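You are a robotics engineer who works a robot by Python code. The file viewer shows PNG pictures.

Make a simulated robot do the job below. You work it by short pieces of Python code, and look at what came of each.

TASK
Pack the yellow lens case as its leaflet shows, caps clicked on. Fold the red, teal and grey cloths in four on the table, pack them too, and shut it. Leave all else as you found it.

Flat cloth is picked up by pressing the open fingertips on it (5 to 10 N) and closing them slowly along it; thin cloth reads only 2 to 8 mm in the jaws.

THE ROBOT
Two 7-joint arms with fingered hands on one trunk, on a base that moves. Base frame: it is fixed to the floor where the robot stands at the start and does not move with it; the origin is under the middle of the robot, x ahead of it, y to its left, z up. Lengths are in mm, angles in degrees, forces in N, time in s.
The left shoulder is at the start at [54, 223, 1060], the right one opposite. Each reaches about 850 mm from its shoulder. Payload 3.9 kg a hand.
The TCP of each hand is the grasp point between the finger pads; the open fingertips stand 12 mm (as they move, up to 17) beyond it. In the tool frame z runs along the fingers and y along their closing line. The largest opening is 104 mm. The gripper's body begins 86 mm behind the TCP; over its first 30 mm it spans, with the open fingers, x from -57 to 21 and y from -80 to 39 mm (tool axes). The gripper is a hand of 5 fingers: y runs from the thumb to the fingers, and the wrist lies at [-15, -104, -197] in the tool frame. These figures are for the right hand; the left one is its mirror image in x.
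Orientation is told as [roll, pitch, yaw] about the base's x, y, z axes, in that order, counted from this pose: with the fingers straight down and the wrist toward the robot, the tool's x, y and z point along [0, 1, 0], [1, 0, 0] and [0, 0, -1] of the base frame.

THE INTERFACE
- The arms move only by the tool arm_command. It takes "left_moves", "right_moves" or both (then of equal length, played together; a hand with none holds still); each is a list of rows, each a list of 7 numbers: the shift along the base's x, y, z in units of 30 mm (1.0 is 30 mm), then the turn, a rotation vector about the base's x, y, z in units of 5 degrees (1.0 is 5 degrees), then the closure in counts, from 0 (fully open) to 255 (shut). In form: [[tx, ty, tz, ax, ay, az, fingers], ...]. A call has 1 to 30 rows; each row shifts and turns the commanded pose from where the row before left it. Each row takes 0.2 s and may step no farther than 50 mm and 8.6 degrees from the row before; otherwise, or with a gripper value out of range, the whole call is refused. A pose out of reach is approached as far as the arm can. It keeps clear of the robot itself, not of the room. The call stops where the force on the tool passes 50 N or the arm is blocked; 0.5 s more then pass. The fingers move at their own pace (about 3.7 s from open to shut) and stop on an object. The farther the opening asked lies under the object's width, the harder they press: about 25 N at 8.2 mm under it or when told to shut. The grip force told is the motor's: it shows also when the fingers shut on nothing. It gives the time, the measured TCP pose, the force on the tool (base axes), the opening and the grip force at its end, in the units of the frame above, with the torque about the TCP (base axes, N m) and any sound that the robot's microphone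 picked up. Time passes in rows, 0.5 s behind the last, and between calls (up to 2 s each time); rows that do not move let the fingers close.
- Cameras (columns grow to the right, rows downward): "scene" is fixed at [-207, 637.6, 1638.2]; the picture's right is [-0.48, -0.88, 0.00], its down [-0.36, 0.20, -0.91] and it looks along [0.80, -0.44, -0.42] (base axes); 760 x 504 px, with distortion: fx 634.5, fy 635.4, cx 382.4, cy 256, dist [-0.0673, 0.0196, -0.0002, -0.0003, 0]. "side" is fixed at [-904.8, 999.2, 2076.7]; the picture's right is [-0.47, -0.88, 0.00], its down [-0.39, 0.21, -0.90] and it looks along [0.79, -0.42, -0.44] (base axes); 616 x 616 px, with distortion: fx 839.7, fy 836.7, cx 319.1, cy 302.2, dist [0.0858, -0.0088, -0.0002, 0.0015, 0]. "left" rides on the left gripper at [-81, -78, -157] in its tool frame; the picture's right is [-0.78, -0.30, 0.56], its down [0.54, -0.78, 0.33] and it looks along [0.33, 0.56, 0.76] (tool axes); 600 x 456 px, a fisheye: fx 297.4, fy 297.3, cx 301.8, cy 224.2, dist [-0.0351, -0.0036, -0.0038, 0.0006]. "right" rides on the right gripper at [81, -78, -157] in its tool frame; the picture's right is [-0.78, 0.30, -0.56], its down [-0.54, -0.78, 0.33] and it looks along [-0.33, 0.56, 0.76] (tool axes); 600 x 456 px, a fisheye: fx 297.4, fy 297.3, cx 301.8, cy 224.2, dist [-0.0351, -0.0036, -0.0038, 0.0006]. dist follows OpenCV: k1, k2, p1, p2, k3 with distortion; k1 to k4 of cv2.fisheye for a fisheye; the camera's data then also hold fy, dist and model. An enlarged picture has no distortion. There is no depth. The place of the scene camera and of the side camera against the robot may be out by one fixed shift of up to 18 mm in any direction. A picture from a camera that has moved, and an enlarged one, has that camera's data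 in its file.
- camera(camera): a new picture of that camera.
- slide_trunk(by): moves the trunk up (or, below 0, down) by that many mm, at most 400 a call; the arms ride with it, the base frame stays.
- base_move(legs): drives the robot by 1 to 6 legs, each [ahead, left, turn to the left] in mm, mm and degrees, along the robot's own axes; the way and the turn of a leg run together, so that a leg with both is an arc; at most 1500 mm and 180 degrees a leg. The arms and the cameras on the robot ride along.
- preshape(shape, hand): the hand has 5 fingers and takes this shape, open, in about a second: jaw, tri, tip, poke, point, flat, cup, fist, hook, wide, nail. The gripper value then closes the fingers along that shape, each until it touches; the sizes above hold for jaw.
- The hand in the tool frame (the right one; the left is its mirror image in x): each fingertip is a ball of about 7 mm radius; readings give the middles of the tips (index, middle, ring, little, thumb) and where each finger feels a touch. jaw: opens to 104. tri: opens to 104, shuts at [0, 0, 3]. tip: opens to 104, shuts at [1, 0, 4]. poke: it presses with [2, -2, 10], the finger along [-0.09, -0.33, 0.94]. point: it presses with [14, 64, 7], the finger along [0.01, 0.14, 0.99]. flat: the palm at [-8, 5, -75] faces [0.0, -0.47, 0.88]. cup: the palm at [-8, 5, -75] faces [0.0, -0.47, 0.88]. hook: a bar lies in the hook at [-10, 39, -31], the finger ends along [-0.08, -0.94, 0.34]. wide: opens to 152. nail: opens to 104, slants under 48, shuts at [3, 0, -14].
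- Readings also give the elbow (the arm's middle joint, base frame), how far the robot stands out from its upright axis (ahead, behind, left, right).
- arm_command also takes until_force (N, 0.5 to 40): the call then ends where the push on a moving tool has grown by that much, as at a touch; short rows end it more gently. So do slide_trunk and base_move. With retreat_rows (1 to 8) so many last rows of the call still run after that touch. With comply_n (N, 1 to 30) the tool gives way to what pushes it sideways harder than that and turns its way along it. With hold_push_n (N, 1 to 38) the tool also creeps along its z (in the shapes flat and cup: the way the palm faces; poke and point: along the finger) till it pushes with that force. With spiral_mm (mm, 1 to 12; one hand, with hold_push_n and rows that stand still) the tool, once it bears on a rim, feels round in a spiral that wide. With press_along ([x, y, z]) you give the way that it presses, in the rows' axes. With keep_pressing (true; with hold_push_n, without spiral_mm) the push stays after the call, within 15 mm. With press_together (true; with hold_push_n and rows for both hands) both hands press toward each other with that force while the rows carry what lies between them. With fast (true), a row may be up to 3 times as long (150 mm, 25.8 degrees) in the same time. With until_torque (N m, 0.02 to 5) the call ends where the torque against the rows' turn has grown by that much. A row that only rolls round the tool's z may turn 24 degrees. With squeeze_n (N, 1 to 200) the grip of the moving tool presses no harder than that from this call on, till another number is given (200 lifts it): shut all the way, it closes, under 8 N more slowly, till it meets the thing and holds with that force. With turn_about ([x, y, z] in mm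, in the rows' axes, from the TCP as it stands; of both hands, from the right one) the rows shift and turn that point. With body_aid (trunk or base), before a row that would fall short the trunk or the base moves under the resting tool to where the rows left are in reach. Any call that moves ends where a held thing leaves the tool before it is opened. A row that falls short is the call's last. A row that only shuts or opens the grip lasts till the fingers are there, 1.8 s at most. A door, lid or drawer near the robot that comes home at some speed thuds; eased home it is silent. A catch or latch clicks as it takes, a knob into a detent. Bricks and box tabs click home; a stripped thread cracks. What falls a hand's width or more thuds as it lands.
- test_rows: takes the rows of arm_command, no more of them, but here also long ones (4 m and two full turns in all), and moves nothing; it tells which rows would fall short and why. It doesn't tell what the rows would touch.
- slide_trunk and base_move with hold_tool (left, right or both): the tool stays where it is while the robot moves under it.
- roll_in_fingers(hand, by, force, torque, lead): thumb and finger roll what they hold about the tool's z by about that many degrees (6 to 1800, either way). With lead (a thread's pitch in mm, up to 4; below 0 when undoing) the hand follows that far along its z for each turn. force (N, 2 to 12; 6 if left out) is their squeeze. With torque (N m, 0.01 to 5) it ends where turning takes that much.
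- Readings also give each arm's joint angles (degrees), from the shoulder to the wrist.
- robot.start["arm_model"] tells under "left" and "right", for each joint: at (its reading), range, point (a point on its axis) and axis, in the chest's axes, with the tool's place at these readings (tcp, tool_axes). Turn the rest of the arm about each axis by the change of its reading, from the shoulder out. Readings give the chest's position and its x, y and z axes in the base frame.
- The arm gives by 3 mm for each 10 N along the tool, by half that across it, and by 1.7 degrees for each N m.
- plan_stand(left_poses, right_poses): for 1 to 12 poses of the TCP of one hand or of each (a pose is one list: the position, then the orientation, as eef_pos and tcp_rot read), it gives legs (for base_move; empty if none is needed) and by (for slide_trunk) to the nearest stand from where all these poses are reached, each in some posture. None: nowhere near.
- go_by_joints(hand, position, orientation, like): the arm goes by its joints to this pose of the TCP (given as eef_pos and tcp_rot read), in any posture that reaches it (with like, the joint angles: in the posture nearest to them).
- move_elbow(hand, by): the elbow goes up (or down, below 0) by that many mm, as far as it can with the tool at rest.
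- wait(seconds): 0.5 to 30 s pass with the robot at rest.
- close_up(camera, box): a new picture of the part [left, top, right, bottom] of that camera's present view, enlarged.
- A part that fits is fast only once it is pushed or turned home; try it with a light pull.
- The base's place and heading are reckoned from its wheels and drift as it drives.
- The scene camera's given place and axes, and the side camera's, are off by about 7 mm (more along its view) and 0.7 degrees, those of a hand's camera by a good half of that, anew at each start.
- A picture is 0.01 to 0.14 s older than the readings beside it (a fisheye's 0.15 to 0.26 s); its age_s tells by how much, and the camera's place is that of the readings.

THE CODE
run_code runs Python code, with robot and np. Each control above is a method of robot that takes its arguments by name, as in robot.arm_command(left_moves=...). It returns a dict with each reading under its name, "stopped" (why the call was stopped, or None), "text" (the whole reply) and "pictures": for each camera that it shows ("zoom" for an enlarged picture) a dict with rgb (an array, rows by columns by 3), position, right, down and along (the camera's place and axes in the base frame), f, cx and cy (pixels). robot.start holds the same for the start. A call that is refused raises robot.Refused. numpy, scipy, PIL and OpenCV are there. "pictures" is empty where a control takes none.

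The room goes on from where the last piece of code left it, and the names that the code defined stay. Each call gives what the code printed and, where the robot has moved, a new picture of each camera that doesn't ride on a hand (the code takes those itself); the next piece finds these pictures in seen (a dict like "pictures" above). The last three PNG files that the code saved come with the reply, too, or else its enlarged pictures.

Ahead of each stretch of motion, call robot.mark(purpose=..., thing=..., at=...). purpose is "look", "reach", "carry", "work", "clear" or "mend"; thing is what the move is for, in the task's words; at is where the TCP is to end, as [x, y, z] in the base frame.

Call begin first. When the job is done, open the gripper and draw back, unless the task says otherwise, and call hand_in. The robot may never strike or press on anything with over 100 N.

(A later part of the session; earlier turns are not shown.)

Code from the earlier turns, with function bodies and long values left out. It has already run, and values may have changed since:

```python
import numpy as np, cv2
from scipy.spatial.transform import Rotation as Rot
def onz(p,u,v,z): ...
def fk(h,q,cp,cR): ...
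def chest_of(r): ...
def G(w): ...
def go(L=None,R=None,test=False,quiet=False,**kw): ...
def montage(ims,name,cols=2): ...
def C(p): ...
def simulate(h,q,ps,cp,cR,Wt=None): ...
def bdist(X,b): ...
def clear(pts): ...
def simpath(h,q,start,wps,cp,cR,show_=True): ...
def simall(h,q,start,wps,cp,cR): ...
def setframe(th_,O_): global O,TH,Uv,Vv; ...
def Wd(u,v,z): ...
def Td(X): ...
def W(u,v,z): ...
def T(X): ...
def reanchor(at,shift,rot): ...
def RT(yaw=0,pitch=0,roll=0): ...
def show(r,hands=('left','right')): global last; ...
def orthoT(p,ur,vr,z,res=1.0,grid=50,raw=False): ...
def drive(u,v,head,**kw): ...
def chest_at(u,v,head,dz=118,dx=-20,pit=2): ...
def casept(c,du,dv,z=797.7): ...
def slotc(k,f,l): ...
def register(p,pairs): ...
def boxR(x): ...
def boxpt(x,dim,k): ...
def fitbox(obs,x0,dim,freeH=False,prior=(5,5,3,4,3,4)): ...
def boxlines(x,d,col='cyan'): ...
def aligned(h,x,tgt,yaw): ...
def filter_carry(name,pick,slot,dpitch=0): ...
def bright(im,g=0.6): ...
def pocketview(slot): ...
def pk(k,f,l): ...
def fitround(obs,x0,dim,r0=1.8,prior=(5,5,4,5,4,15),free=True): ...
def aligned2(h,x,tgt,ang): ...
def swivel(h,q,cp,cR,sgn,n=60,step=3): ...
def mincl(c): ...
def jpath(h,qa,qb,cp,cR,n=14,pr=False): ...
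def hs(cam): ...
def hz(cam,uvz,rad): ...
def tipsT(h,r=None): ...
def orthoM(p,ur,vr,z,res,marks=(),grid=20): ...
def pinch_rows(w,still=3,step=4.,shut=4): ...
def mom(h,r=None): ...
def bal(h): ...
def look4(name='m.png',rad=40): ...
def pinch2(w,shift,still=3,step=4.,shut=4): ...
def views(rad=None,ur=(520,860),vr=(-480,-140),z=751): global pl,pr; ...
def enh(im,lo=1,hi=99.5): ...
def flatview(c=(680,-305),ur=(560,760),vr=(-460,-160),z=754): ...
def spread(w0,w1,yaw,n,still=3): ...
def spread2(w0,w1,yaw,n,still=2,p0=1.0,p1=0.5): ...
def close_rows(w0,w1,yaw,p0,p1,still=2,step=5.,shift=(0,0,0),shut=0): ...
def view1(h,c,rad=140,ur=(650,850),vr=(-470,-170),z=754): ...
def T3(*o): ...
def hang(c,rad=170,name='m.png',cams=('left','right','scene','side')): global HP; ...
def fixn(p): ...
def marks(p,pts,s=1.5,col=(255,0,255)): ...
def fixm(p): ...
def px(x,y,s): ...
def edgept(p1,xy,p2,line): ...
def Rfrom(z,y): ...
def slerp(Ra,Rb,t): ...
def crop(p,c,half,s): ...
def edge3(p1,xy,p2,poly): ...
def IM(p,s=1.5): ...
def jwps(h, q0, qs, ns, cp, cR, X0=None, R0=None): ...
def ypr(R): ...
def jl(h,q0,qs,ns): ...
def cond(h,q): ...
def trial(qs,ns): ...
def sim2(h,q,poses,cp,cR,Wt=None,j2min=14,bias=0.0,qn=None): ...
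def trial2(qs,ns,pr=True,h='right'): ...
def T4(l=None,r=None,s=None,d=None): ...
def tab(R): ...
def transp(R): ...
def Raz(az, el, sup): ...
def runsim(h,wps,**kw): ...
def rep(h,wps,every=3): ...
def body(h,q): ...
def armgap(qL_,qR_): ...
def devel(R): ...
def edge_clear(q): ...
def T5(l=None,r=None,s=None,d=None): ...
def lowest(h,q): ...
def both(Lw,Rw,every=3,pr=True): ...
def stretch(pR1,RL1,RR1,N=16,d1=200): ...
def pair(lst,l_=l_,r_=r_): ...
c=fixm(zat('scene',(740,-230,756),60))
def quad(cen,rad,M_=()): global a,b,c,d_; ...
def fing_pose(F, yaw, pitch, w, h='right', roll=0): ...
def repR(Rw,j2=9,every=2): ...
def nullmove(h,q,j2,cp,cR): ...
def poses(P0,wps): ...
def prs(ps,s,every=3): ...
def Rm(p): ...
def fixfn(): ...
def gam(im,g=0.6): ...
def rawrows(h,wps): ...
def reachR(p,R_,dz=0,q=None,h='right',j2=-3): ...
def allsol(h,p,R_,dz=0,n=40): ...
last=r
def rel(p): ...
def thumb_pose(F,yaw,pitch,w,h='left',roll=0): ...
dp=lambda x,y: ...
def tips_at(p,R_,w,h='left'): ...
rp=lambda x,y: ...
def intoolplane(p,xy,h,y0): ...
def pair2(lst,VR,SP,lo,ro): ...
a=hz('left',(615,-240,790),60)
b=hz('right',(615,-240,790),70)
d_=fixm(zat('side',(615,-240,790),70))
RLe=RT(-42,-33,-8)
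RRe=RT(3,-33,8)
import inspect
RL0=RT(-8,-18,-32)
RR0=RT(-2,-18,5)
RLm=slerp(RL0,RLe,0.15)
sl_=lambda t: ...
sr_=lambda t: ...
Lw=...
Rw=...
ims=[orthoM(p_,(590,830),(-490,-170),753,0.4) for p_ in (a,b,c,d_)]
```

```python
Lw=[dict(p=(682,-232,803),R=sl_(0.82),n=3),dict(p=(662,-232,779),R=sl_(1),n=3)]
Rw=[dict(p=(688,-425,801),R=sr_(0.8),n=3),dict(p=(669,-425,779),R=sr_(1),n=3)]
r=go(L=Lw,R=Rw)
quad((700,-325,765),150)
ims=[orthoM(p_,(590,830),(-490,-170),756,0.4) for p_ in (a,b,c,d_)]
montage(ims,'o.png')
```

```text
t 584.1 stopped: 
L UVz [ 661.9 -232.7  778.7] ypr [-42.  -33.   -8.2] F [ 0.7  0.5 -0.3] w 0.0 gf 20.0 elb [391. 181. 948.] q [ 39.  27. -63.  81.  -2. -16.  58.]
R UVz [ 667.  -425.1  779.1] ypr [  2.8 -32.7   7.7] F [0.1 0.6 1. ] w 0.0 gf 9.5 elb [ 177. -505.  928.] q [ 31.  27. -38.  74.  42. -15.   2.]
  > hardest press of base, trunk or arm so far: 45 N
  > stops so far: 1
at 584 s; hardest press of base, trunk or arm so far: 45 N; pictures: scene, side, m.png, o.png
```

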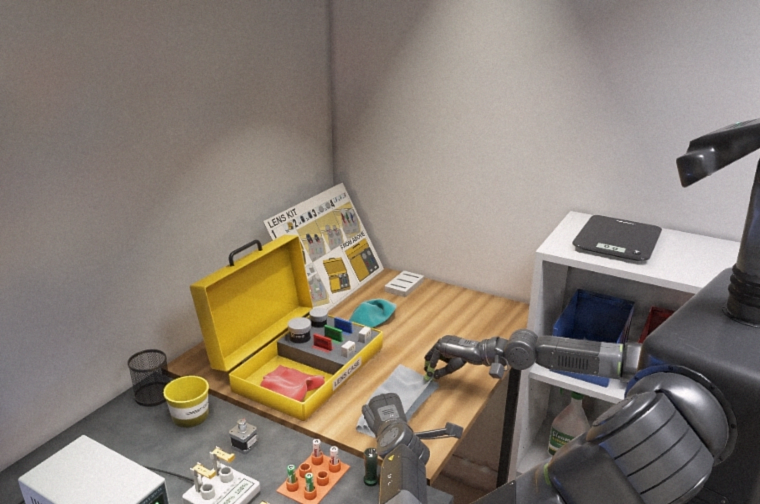

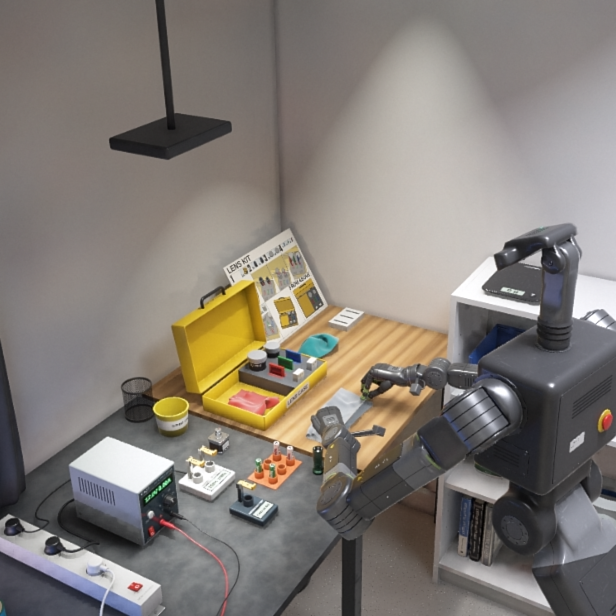

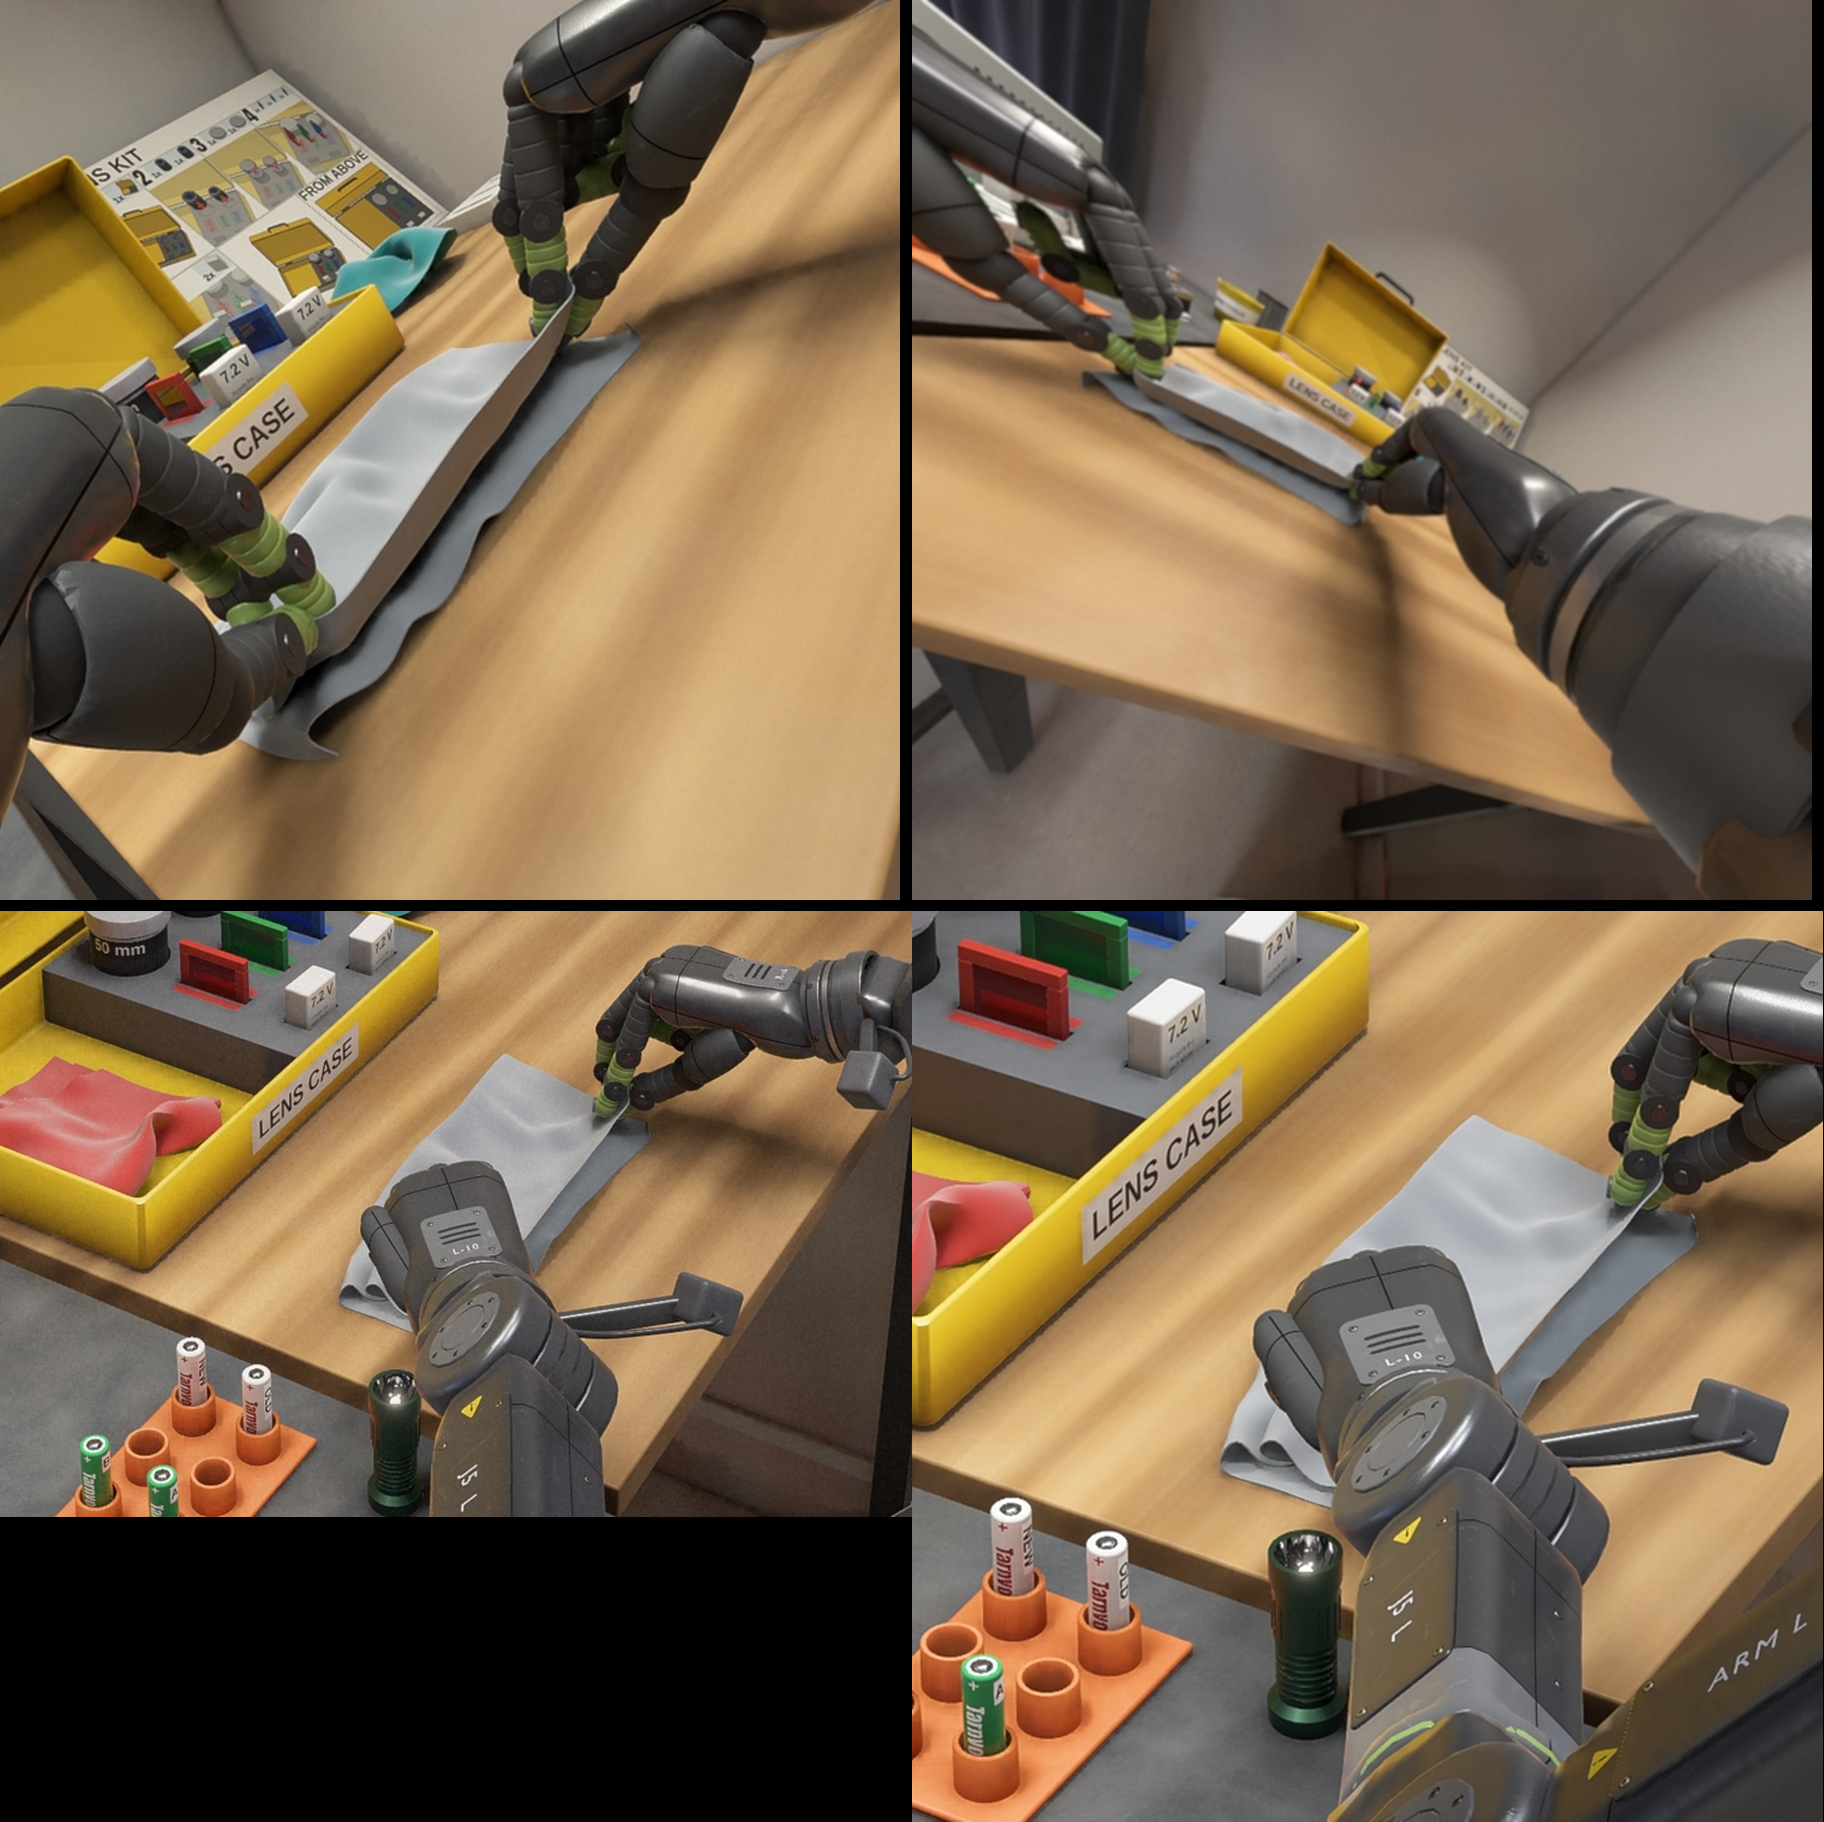

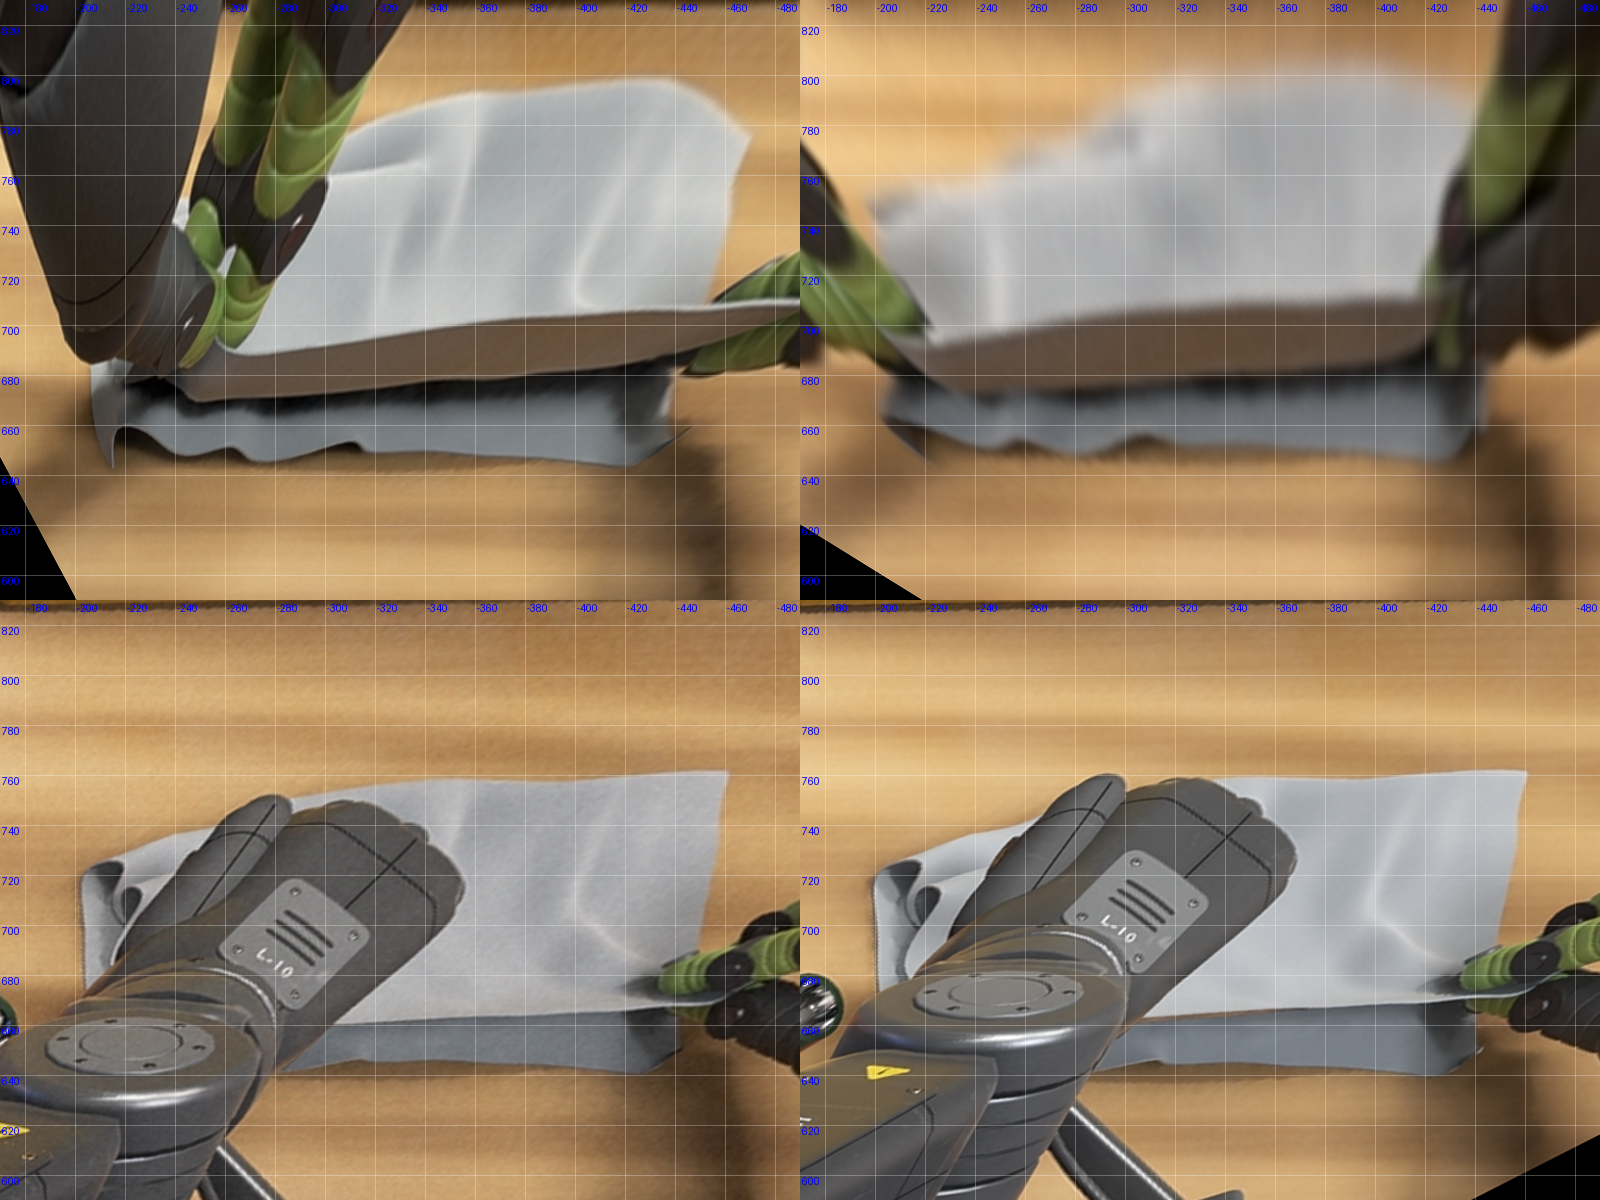

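```python
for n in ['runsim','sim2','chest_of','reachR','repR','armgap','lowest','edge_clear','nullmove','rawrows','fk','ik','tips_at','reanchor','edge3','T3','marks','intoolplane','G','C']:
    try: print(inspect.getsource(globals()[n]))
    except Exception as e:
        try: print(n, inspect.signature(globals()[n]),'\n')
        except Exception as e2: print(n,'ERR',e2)
print(last['robot x, y, heading'],T(last['chest position']),last['trunk travel left (down, up)'],TH)
```

```text
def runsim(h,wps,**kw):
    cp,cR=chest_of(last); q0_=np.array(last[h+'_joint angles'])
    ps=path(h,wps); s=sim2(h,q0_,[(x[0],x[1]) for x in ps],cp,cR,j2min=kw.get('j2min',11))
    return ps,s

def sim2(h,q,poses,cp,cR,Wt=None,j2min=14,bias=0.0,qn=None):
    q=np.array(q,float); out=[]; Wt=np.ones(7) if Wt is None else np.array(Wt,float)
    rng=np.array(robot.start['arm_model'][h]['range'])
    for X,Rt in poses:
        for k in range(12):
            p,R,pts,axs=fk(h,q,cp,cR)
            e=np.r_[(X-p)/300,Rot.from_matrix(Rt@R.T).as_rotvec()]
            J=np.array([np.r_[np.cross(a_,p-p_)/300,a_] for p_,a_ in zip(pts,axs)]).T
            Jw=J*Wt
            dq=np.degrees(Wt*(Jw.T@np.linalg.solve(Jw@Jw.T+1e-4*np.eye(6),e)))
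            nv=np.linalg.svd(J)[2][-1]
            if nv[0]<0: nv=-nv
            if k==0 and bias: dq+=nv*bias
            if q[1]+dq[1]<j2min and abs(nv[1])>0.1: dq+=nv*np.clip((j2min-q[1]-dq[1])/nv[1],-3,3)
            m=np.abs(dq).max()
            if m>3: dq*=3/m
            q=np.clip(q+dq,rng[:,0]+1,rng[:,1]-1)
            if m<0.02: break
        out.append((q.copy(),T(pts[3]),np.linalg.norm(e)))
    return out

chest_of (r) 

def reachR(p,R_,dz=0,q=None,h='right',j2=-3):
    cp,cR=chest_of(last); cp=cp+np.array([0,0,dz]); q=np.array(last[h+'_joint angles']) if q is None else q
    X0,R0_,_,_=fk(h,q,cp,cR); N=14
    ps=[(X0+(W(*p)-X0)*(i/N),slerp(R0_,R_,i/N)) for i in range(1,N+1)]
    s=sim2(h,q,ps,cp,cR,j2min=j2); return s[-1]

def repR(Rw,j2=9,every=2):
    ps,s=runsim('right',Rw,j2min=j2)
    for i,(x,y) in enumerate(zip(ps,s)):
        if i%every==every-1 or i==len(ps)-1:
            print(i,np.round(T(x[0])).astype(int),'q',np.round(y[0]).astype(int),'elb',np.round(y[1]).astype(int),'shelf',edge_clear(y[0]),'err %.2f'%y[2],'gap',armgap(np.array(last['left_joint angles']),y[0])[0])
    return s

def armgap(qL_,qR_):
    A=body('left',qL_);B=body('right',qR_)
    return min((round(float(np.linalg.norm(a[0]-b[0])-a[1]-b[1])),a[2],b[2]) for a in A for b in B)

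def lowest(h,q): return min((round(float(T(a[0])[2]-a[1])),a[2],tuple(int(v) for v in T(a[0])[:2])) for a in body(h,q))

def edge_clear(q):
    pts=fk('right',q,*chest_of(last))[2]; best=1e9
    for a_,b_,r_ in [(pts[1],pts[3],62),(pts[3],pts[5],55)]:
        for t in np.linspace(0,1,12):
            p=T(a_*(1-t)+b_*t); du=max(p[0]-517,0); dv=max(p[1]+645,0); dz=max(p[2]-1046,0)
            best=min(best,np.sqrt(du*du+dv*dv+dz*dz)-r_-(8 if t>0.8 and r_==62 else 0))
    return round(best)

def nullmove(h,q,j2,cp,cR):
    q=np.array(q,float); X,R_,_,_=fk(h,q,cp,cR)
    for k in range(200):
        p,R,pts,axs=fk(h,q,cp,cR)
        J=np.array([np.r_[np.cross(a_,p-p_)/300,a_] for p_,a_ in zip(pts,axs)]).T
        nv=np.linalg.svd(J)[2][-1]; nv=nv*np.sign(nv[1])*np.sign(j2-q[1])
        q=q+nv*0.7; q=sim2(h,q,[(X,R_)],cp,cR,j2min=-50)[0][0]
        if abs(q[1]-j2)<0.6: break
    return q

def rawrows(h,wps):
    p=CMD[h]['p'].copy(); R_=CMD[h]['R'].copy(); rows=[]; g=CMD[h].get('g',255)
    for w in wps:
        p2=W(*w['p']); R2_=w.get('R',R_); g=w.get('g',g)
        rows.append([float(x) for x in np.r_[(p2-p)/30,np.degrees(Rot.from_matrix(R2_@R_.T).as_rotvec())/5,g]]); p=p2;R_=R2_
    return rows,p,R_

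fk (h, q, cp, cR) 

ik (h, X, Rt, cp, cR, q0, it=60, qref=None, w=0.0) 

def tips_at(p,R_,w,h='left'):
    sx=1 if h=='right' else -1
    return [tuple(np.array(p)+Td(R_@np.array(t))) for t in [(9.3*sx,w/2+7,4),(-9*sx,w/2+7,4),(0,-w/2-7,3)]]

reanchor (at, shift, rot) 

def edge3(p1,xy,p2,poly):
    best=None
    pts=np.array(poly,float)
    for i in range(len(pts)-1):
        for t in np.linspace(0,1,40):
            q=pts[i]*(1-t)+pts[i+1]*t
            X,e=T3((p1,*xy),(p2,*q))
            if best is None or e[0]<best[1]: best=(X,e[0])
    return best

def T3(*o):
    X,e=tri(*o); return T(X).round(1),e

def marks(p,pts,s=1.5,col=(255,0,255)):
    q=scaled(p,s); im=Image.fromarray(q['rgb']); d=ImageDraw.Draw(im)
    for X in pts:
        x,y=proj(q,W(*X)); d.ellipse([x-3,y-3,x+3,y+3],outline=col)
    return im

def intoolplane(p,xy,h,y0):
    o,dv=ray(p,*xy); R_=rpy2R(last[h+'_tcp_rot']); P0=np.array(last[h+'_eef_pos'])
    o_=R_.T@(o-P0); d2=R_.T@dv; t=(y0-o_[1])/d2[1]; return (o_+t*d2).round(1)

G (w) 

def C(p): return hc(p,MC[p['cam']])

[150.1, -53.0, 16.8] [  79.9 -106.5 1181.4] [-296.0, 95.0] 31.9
at 584 s; hardest press of base, trunk or arm so far: 45 N; pictures: none, as the robot has not moved
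```

```python
def simat(h,poses,off,q0=None,j2=-3,step=25.):
    cp,cR=chest_of(last); cp=cp+Wd(np.array(off,float))
    q=np.array(last[h+'_joint angles']) if q0 is None else q0
    X0,Ra,_,_=fk(h,q,cp,cR); out=[]
    for p_,Rb in poses:
        X1=W(*p_); n=int(max(2,np.linalg.norm(X1-X0)/step,np.degrees(Rot.from_matrix(Rb@Ra.T).magnitude())/6))
        s=sim2(h,q,[(X0+(X1-X0)*i/n,slerp(Ra,Rb,i/n)) for i in range(1,n+1)],cp,cR,j2min=j2)
        q=s[-1][0]; X0,Ra=X1,Rb
        cl=min(clr(x[0],cp,cR) for x in s) if h=='right' else 0
        out.append((q,s[-1][1],max(x[2] for x in s),cl))
    return out
def clr(q,cp,cR):
    pts=fk('right',q,cp,cR)[2]; best=1e9
    for a_,b_,r_ in [(pts[1],pts[3],62),(pts[3],pts[5],55)]:
        for t in np.linspace(0,1,12):
            p=T(a_*(1-t)+b_*t); du=max(p[0]-517,0); dv=max(p[1]+645,0); dz=max(p[2]-1046,0)
            best=min(best,np.sqrt(du*du+dv*dv+dz*dz)-r_-(8 if t>0.8 and r_==62 else 0))
    return round(best)
def rep(o,tag=''):
    for q,e,err,cl in o: print('  ',tag,np.round(q).astype(int),'elb',np.round(e).astype(int),'err %.2f'%err,'shelf',cl)
VS=-385
Lp=[((640,-215,840),RT(-35,-25,0)),((698,-330,800),RT(5,-1,0)),((698,-330,762),RT(5,-1,0)),((672,VS,762),RT(-85,-1,0))]
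Rp=[((620,-440,850),RT(3,-20,0)),fing_pose((585,VS,760),2,8,32),fing_pose((540,VS,760),2,8,32),fing_pose((540,VS,760),2,-50,32),((500,VS,775),RT(2,-50,0)),((600,VS,862),RT(2,-15,0)),((700,VS,780),RT(2,25,0))]
for off in [(60,-30,0),(95,-40,0),(133,-85,0)]:
    print(off); rep(simat('left',Lp,off,j2=-25),'L'); rep(simat('right',Rp,off),'R')
```

```text
(60, -30, 0)
Traceback (most recent call last):
  File "code301", line 25, in <module>
    print(off); rep(simat('left',Lp,off,j2=-25),'L'); rep(simat('right',Rp,off),'R')
                    ~~~~~^^^^^^^^^^^^^^^^^^^^^^
  File "code301", line 2, in simat
    cp,cR=chest_of(last); cp=cp+Wd(np.array(off,float))
                                ~~^^^^^^^^^^^^^^^^^^^^^
TypeError: Wd() missing 2 required positional arguments: 'v' and 'z'
at 584 s; hardest press of base, trunk or arm so far: 45 N; pictures: none, as the robot has not moved
```

```python
def simat(h,poses,off,q0=None,j2=-3,step=25.):
    cp,cR=chest_of(last); cp=cp+Wd(*off)
    q=np.array(last[h+'_joint angles']) if q0 is None else q0
    X0,Ra,_,_=fk(h,q,cp,cR); out=[]
    for p_,Rb in poses:
        X1=W(*p_); n=int(max(2,np.linalg.norm(X1-X0)/step,np.degrees(Rot.from_matrix(Rb@Ra.T).magnitude())/6))
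        s=sim2(h,q,[(X0+(X1-X0)*i/n,slerp(Ra,Rb,i/n)) for i in range(1,n+1)],cp,cR,j2min=j2)
        q=s[-1][0]; X0,Ra=X1,Rb
        cl=min(clr(x[0],cp,cR) for x in s) if h=='right' else 0
        out.append((q,s[-1][1],max(x[2] for x in s),cl))
    return out
for off in [(60,-30,0),(95,-40,0),(133,-85,0)]:
    print(off); rep(simat('left',Lp,off,j2=-25),'L'); rep(simat('right',Rp,off),'R')
print(robot.start['arm_model']['left']['range'] if 'range' in robot.start['arm_model']['left'] else '')
print(robot.start['arm_model']['right']['range'])
```

```text
(60, -30, 0)
   L [ 35  35 -62 114  -3 -55  58] elb [433 193 952] err 0.00 shelf 0
   L [ 50  -7 -55  62  -1 -84  71] elb [458 -52 974] err 0.00 shelf 0
   L [ 48  -8 -56  56  -3 -79  73] elb [450 -56 968] err 0.00 shelf 0
   L [ 58  -5 -60  41  69 -52 -41] elb [ 489  -45 1009] err 0.00 shelf 0
   R [ 19  30 -24 110  21 -55  17] elb [ 176 -541  910] err 0.00 shelf 34
   R [ 24  23 -34 103  21 -81  20] elb [ 214 -507  901] err 0.00 shelf 40
   R [ 17  27 -33 113  21 -82  23] elb [ 175 -519  897] err 0.00 shelf 56
   R [-19  10 -10 101 -23  10  28] elb [  12 -390  871] err 0.00 shelf 54
   R [-23  13 -10 110 -23   6  30] elb [ -14 -401  883] err 0.00 shelf 174
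   R [ 22  27 -31 116  15 -69  25] elb [ 198 -528  907] err 0.00 shelf 47
   R [ 58   3 -38  45  31 -80   7] elb [ 388 -437 1008] err 0.00 shelf 54
(95, -40, 0)
   L [ 30  36 -62 120  -7 -59  58] elb [448 196 943] err 0.00 shelf 0
   L [ 44  -6 -54  72  -6 -90  70] elb [475 -48 949] err 0.00 shelf 0
   L [ 42  -6 -55  67  -7 -85  73] elb [467 -48 942] err 0.00 shelf 0
   L [ 55   2 -64  57  64 -52 -29] elb [524 -17 989] err 0.00 shelf 0
   R [ 13  31 -22 117  19 -57  18] elb [ 181 -548  904] err 0.00 shelf 27
   R [ 18  23 -32 111  19 -83  22] elb [ 219 -514  891] err 0.00 shelf 33
   R [ 11  27 -32 119  18 -83  24] elb [ 180 -524  890] err 0.00 shelf 51
   R [-25   9  -9 104 -27  12  29] elb [  16 -384  882] err 0.00 shelf 49
   R [-30  11  -8 113 -26   9  31] elb [ -11 -393  897] err 0.00 shelf 182
   R [ 16  28 -30 123  12 -71  26] elb [ 205 -534  899] err 0.00 shelf 41
   R [ 50   6 -37  61  29 -87  11] elb [ 394 -461  974] err 0.00 shelf 47
(133, -85, 0)
   L [ 22  44 -60 129 -11 -58  60] elb [453 197 952] err 0.00 shelf 0
   L [ 36   1 -53  89  -8 -97  69] elb [492 -48 917] err 0.00 shelf 0
   L [ 34   1 -55  84 -10 -91  71] elb [483 -45 910] err 0.00 shelf 0
   L [ 51  13 -67  76  60 -53 -19] elb [560   3 973] err 0.00 shelf 0
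   R [  5  26 -23 126  10 -62  19] elb [ 192 -558  883] err 0.00 shelf -8
   R [ 10  17 -32 118   9 -88  21] elb [ 228 -516  869] err 0.00 shelf 26
   R [  3  20 -32 126   8 -88  23] elb [ 187 -524  870] err 0.00 shelf 51
   R [-34   0  -7 108 -40  18  33] elb [  25 -368  902] err 0.00 shelf 44
   R [-39   2  -8 116 -40  15  35] elb [  -3 -376  919] err 0.00 shelf 182
   R [ 10  21 -32 131   3 -76  25] elb [ 221 -537  875] err 0.00 shelf 36
   R [ 41   3 -33  74  20 -94  15] elb [ 404 -481  938] err 0.00 shelf 44
[[-66.0, 170.0], [-23.0, 147.0], [-147.0, 147.0], [2.0, 144.0], [-164.0, 164.0], [-115.0, 115.0], [-172.0, 172.0]]
[[-66.0, 170.0], [-23.0, 147.0], [-147.0, 147.0], [2.0, 144.0], [-164.0, 164.0], [-115.0, 115.0], [-172.0, 172.0]]
at 584 s; hardest press of base, trunk or arm so far: 45 N; pictures: none, as the robot has not moved
```

```python
pl=np.array([662,-232,779.]); pr=np.array([669,-425,779.])
zl=Td(RLe[:,2]); zr=Td(RRe[:,2])
Lw=[dict(n=2,g=G(18)),dict(p=tuple(pl-zl*26+np.array([-4,0,0])),g=G(22),n=3),dict(p=(615,-235,838),R=RT(-28,-20,-3),g=G(50),n=4),dict(p=(598,-280,850),R=RT(-10,-6,0),g=G(60),n=5)]
Rw=[dict(n=2,g=G(18)),dict(p=tuple(pr-zr*26+np.array([-4,0,0])),g=G(22),n=3),dict(p=(595,-432,825),R=RT(3,-38,3),g=G(32),n=4),dict(p=(505,-435,825),R=RT(3,-45,0),g=G(32),n=5)]
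_=both(Lw,Rw,2)
```

```text
1 L [ 662 -232  779] [ 39  27 -63  81  -2 -15  58] R [ 669 -425  779] [ 32  27 -39  72  44 -14   2] elbR [ 181 -509  931] d 193 143 shelf 66 err 0.00 0.00
3 L [ 654 -224  793] [ 39  30 -64  86  -1 -18  59] R [ 657 -428  793] [ 30  29 -36  77  42 -17   3] elbR [ 167 -514  928] d 204 154 shelf 61 err 0.00 0.00
5 L [ 641 -224  810] [ 40  31 -64  93   0 -30  59] R [ 637 -430  807] [ 24  29 -31  85  36 -20   6] elbR [ 143 -512  918] d 206 155 shelf 63 err 0.00 0.00
7 L [ 624 -231  829] [ 42  27 -64  99   2 -51  59] R [ 609 -431  819] [ 17  29 -24  93  28 -21   7] elbR [ 109 -502  903] d 201 117 shelf 73 err 0.00 0.00
9 L [ 612 -244  840] [ 44  20 -64 100   3 -68  61] R [ 577 -433  825] [  9  29 -19 100  24 -20   8] elbR [  72 -494  894] d 192 97 shelf 81 err 0.00 0.00
11 L [ 605 -262  845] [ 47  13 -63  95   4 -79  63] R [ 541 -434  825] [  0  29 -15 106  21 -16   8] elbR [  31 -485  891] d 184 112 shelf 90 err 0.00 0.00
13 L [ 598 -280  850] [ 49   5 -62  88   5 -89  65] R [ 505 -435  825] [ -8  29 -11 110  19 -11   7] elbR [ -10 -476  892] d 182 107 shelf 99 err 0.00 0.00
at 584 s; hardest press of base, trunk or arm so far: 45 N; pictures: none, as the robot has not moved
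```

```python
Lw[-1]=dict(p=(585,-262,855),R=RT(-12,-10,0),g=G(60),n=5)
robot.mark(purpose='clear',thing='grey cloth',at=[float(x) for x in W(505,-435,825)])
r=go(L=Lw,R=Rw)
quad((700,-325,758),150)
ims=[orthoM(p_,(590,830),(-490,-170),756,0.4) for p_ in (a,b,c,d_)]
montage(ims,'o.png')
```

```text
t 588.7 stopped: 
L UVz [ 584.8 -263.9  855.3] ypr [-12.4 -10.2   0. ] F [ 0.7  0.4 -0.4] w 58.4 gf 0.1 elb [413.  73. 958.] q [ 47.   9. -64.  97.   2. -89.  66.]
R UVz [ 502.3 -434.4  824.4] ypr [  2.8 -44.8  -0.1] F [-0.2  0.4  0.9] w 32.9 gf 0.0 elb [ -13. -472.  893.] q [ -9.  29. -11. 111.  18. -11.   7.]
  > hardest press of base, trunk or arm so far: 45 N
  > stops so far: 1
at 589 s; hardest press of base, trunk or arm so far: 45 N; pictures: scene, side, m.png, o.png
```

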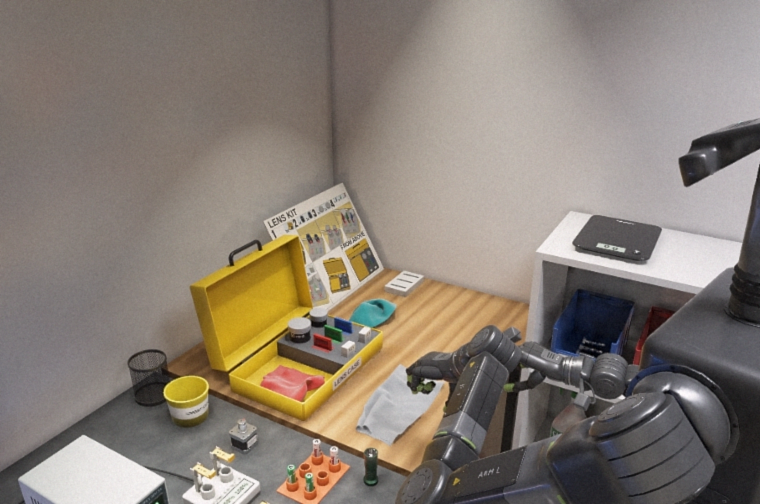

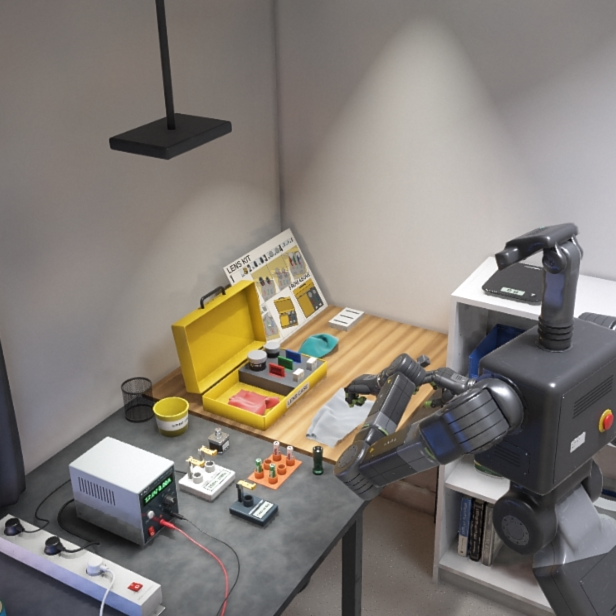

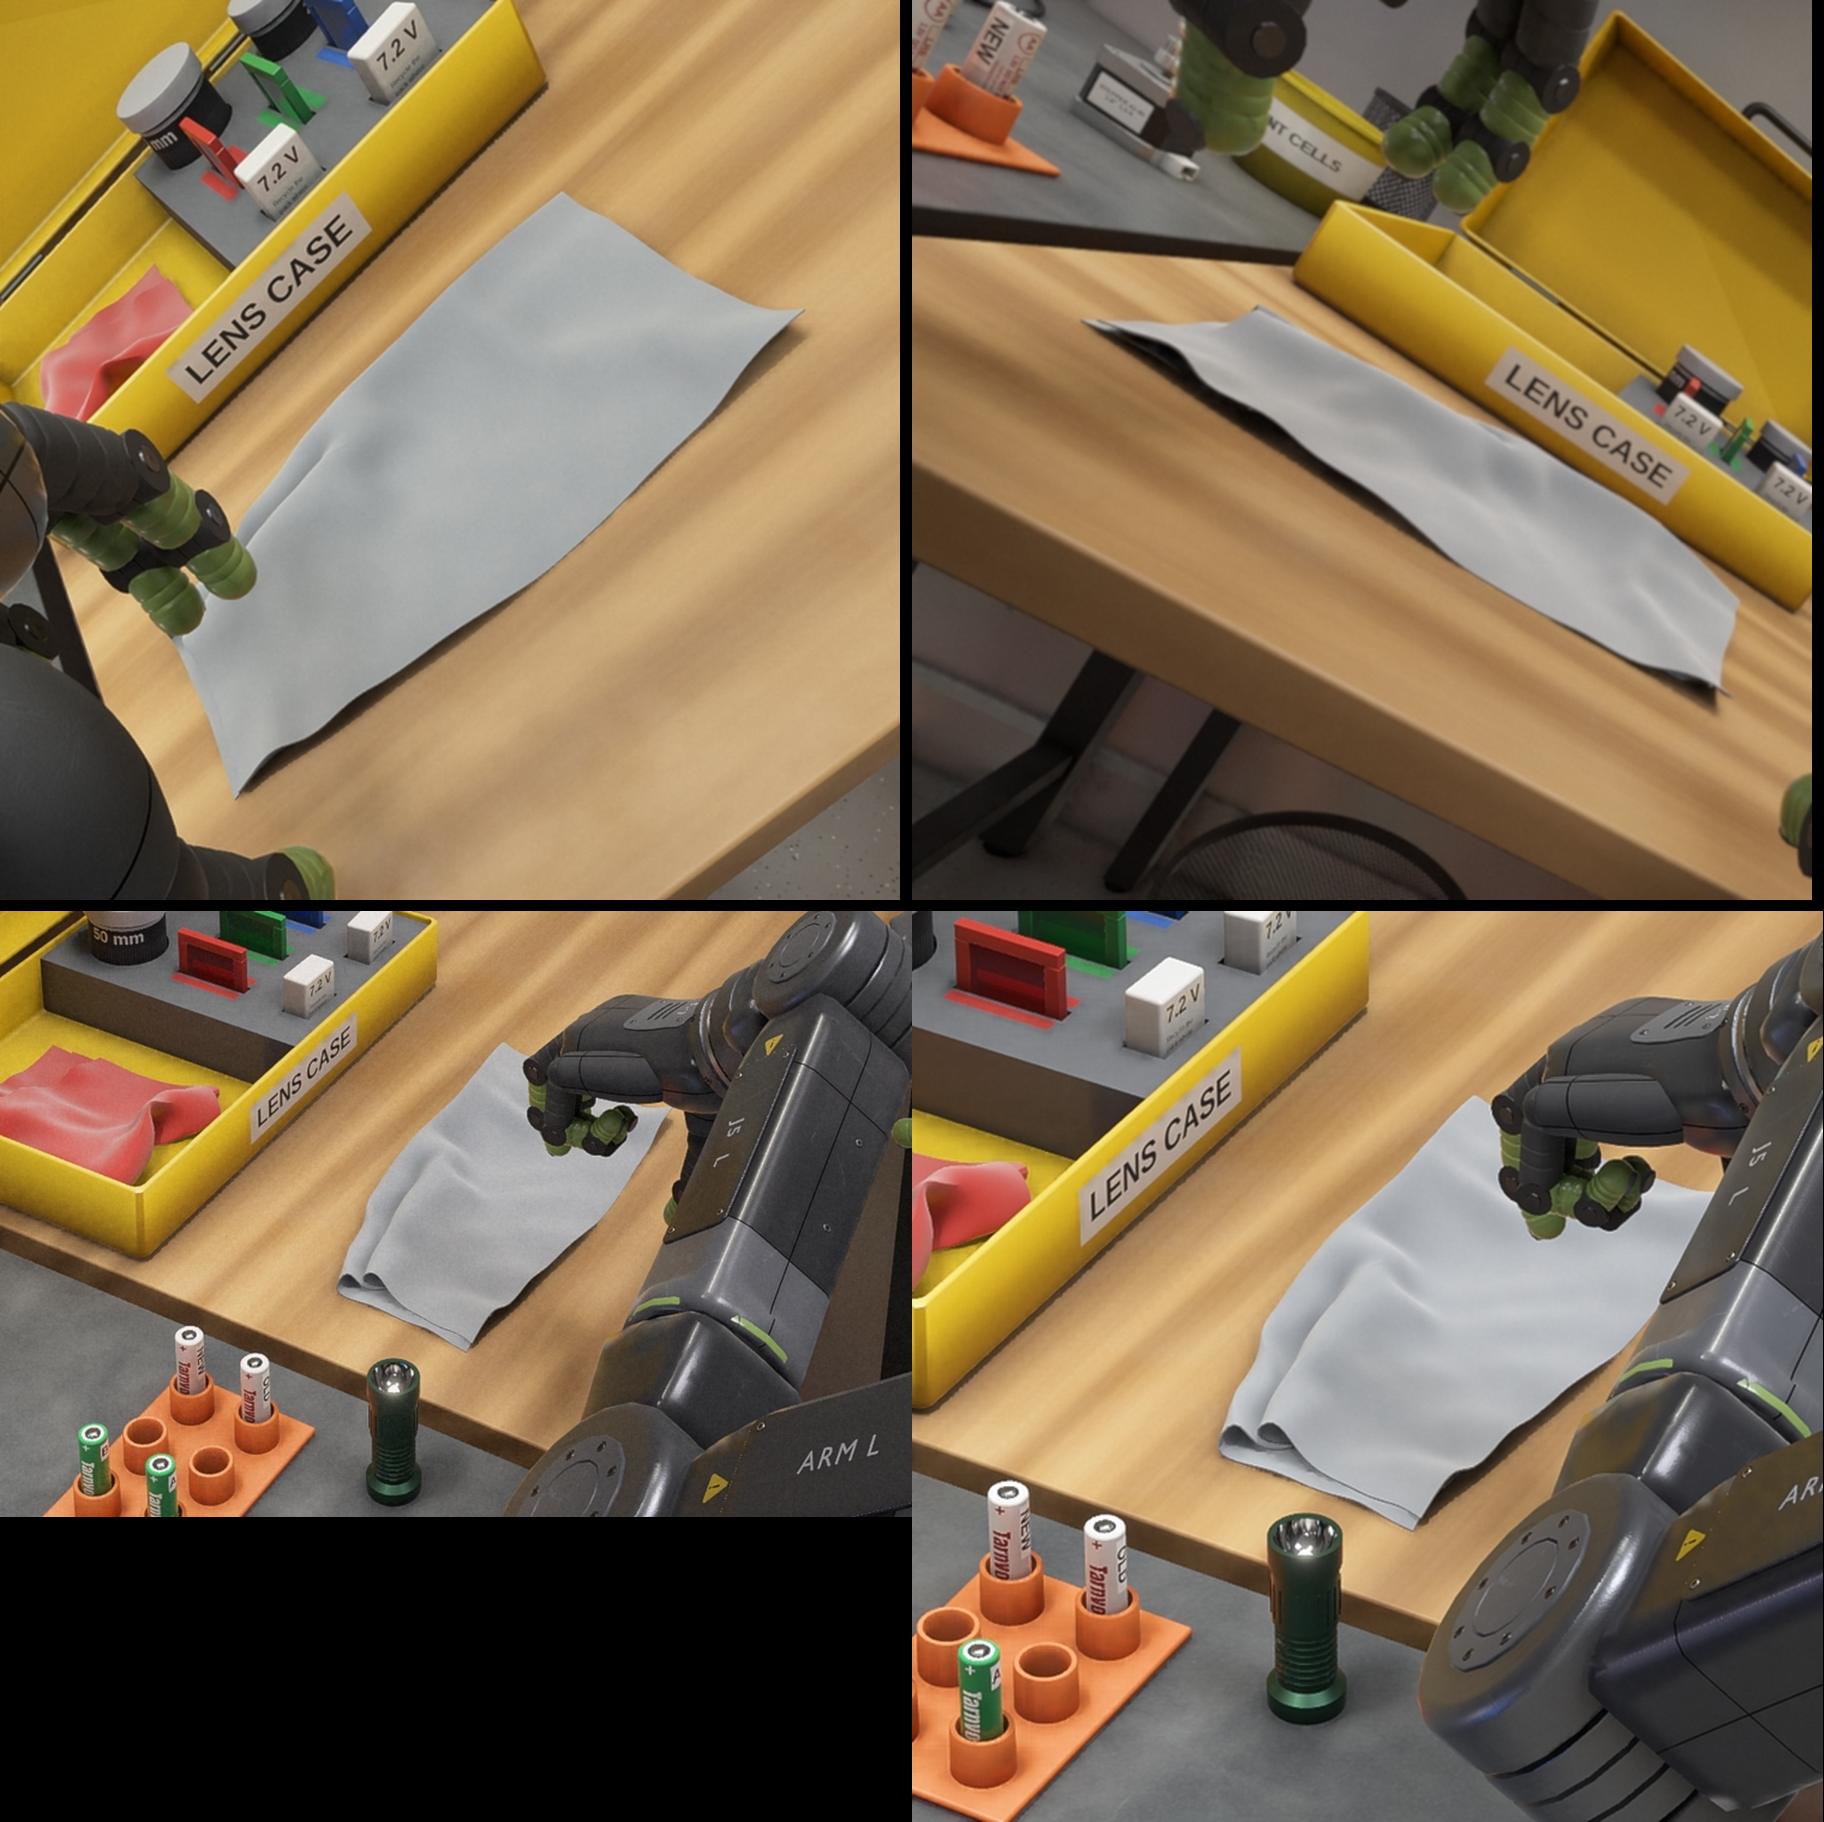

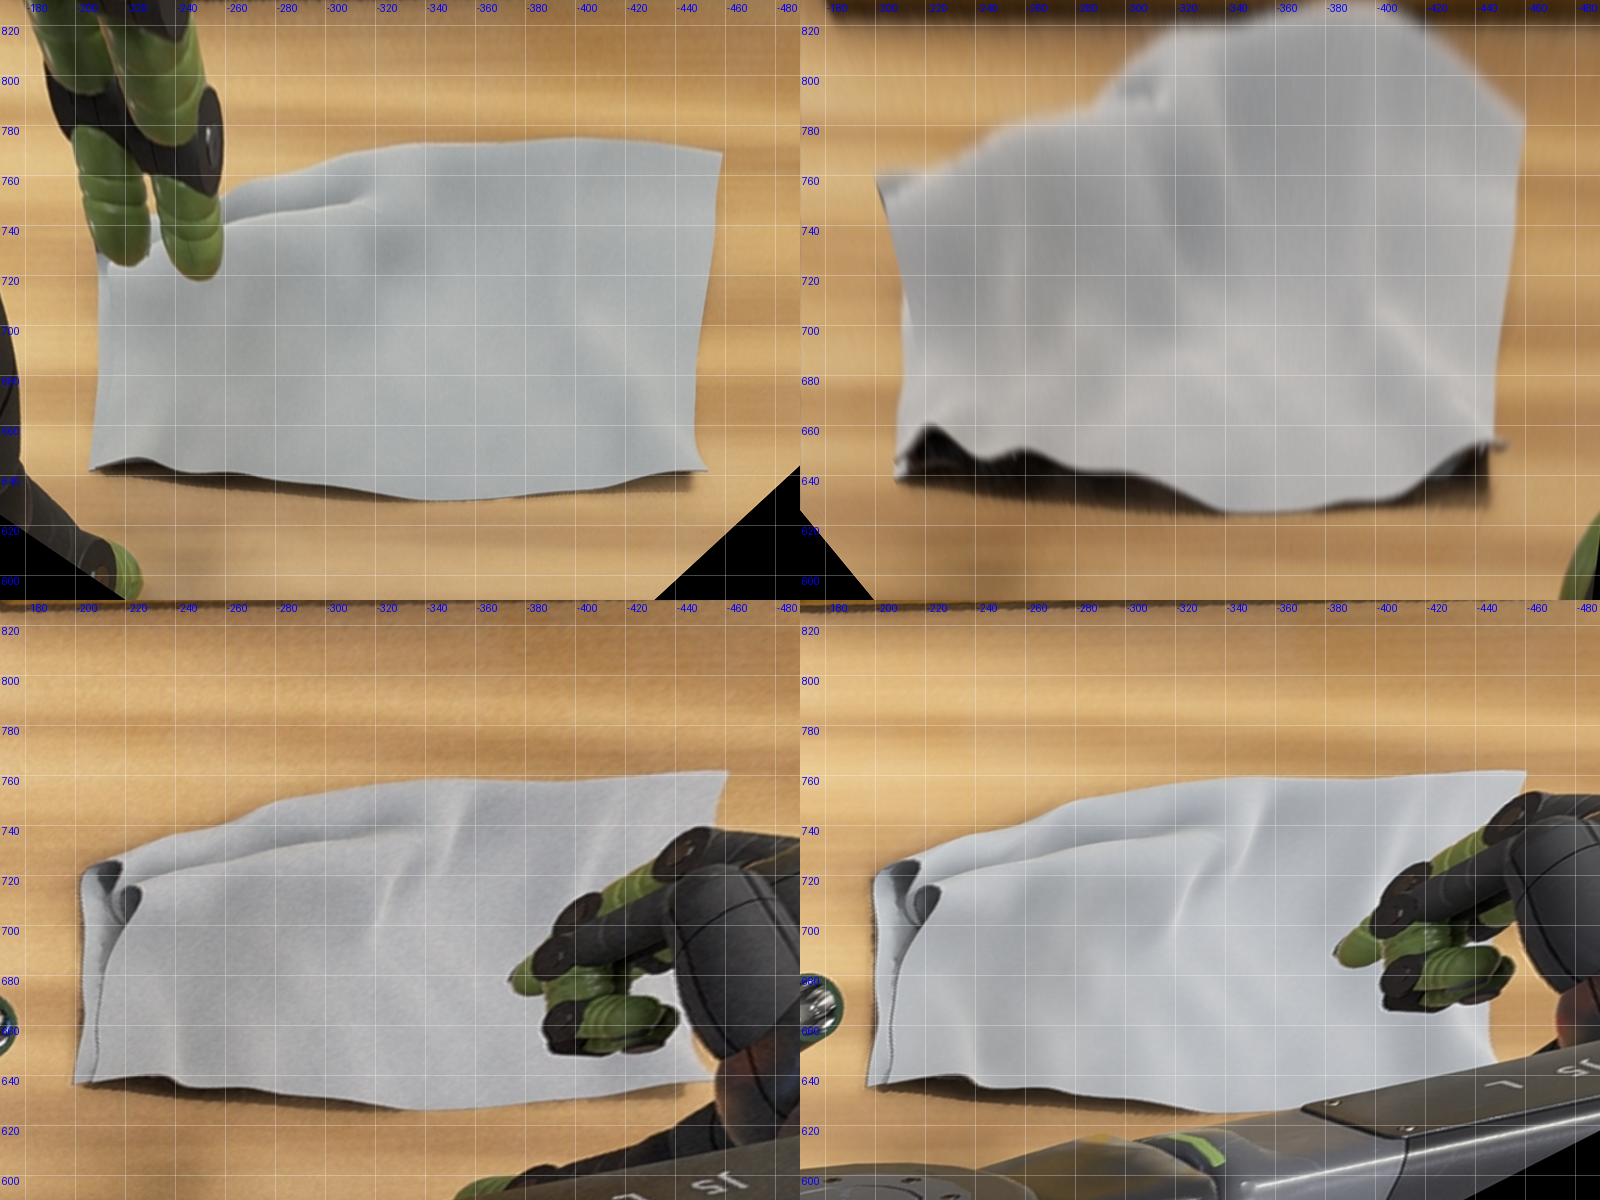

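```python
x,y,hd=last['robot x, y, heading']; print(T([x,y,0]),hd-TH)
robot.mark(purpose='reach',thing='grey cloth',at=[float(x) for x in W(680,-294,855)])
r=drive(197,-142,-15,hold_tool='right')
x,y,hd=last['robot x, y, heading']; print(T([x,y,0]),hd-TH)
quad((700,-325,758),150)
ims=[orthoM(p_,(590,830),(-490,-170),756,0.4) for p_ in (a,b,c,d_)]
montage(ims,'o.png')
```

```text
[ 101.6 -112.1    0. ] -15.099999999999998
t 591.4 stopped: 
L UVz [ 677.6 -294.4  856. ] ypr [-12.4 -10.2   0. ] F [ 0.2  0.2 -0.2] w 58.4 gf 0.1 elb [508.  43. 958.] q [ 47.   9. -64.  97.   2. -89.  66.]
R UVz [ 499.3 -435.8  825.4] ypr [  2.7 -44.9  -0.2] F [0.2 0.6 1. ] w 32.9 gf 0.1 elb [ -14. -469.  920.] q [-29.  27.  -5. 124.  14.  -6.   6.]
  > hardest press of base, trunk or arm so far: 45 N
  > stops so far: 1
base [ 194.6 -142.5] -14.899999999999999
[ 194.6 -142.5    0. ] -14.899999999999999
at 591 s; hardest press of base, trunk or arm so far: 45 N; pictures: scene, side, m.png, o.png
```

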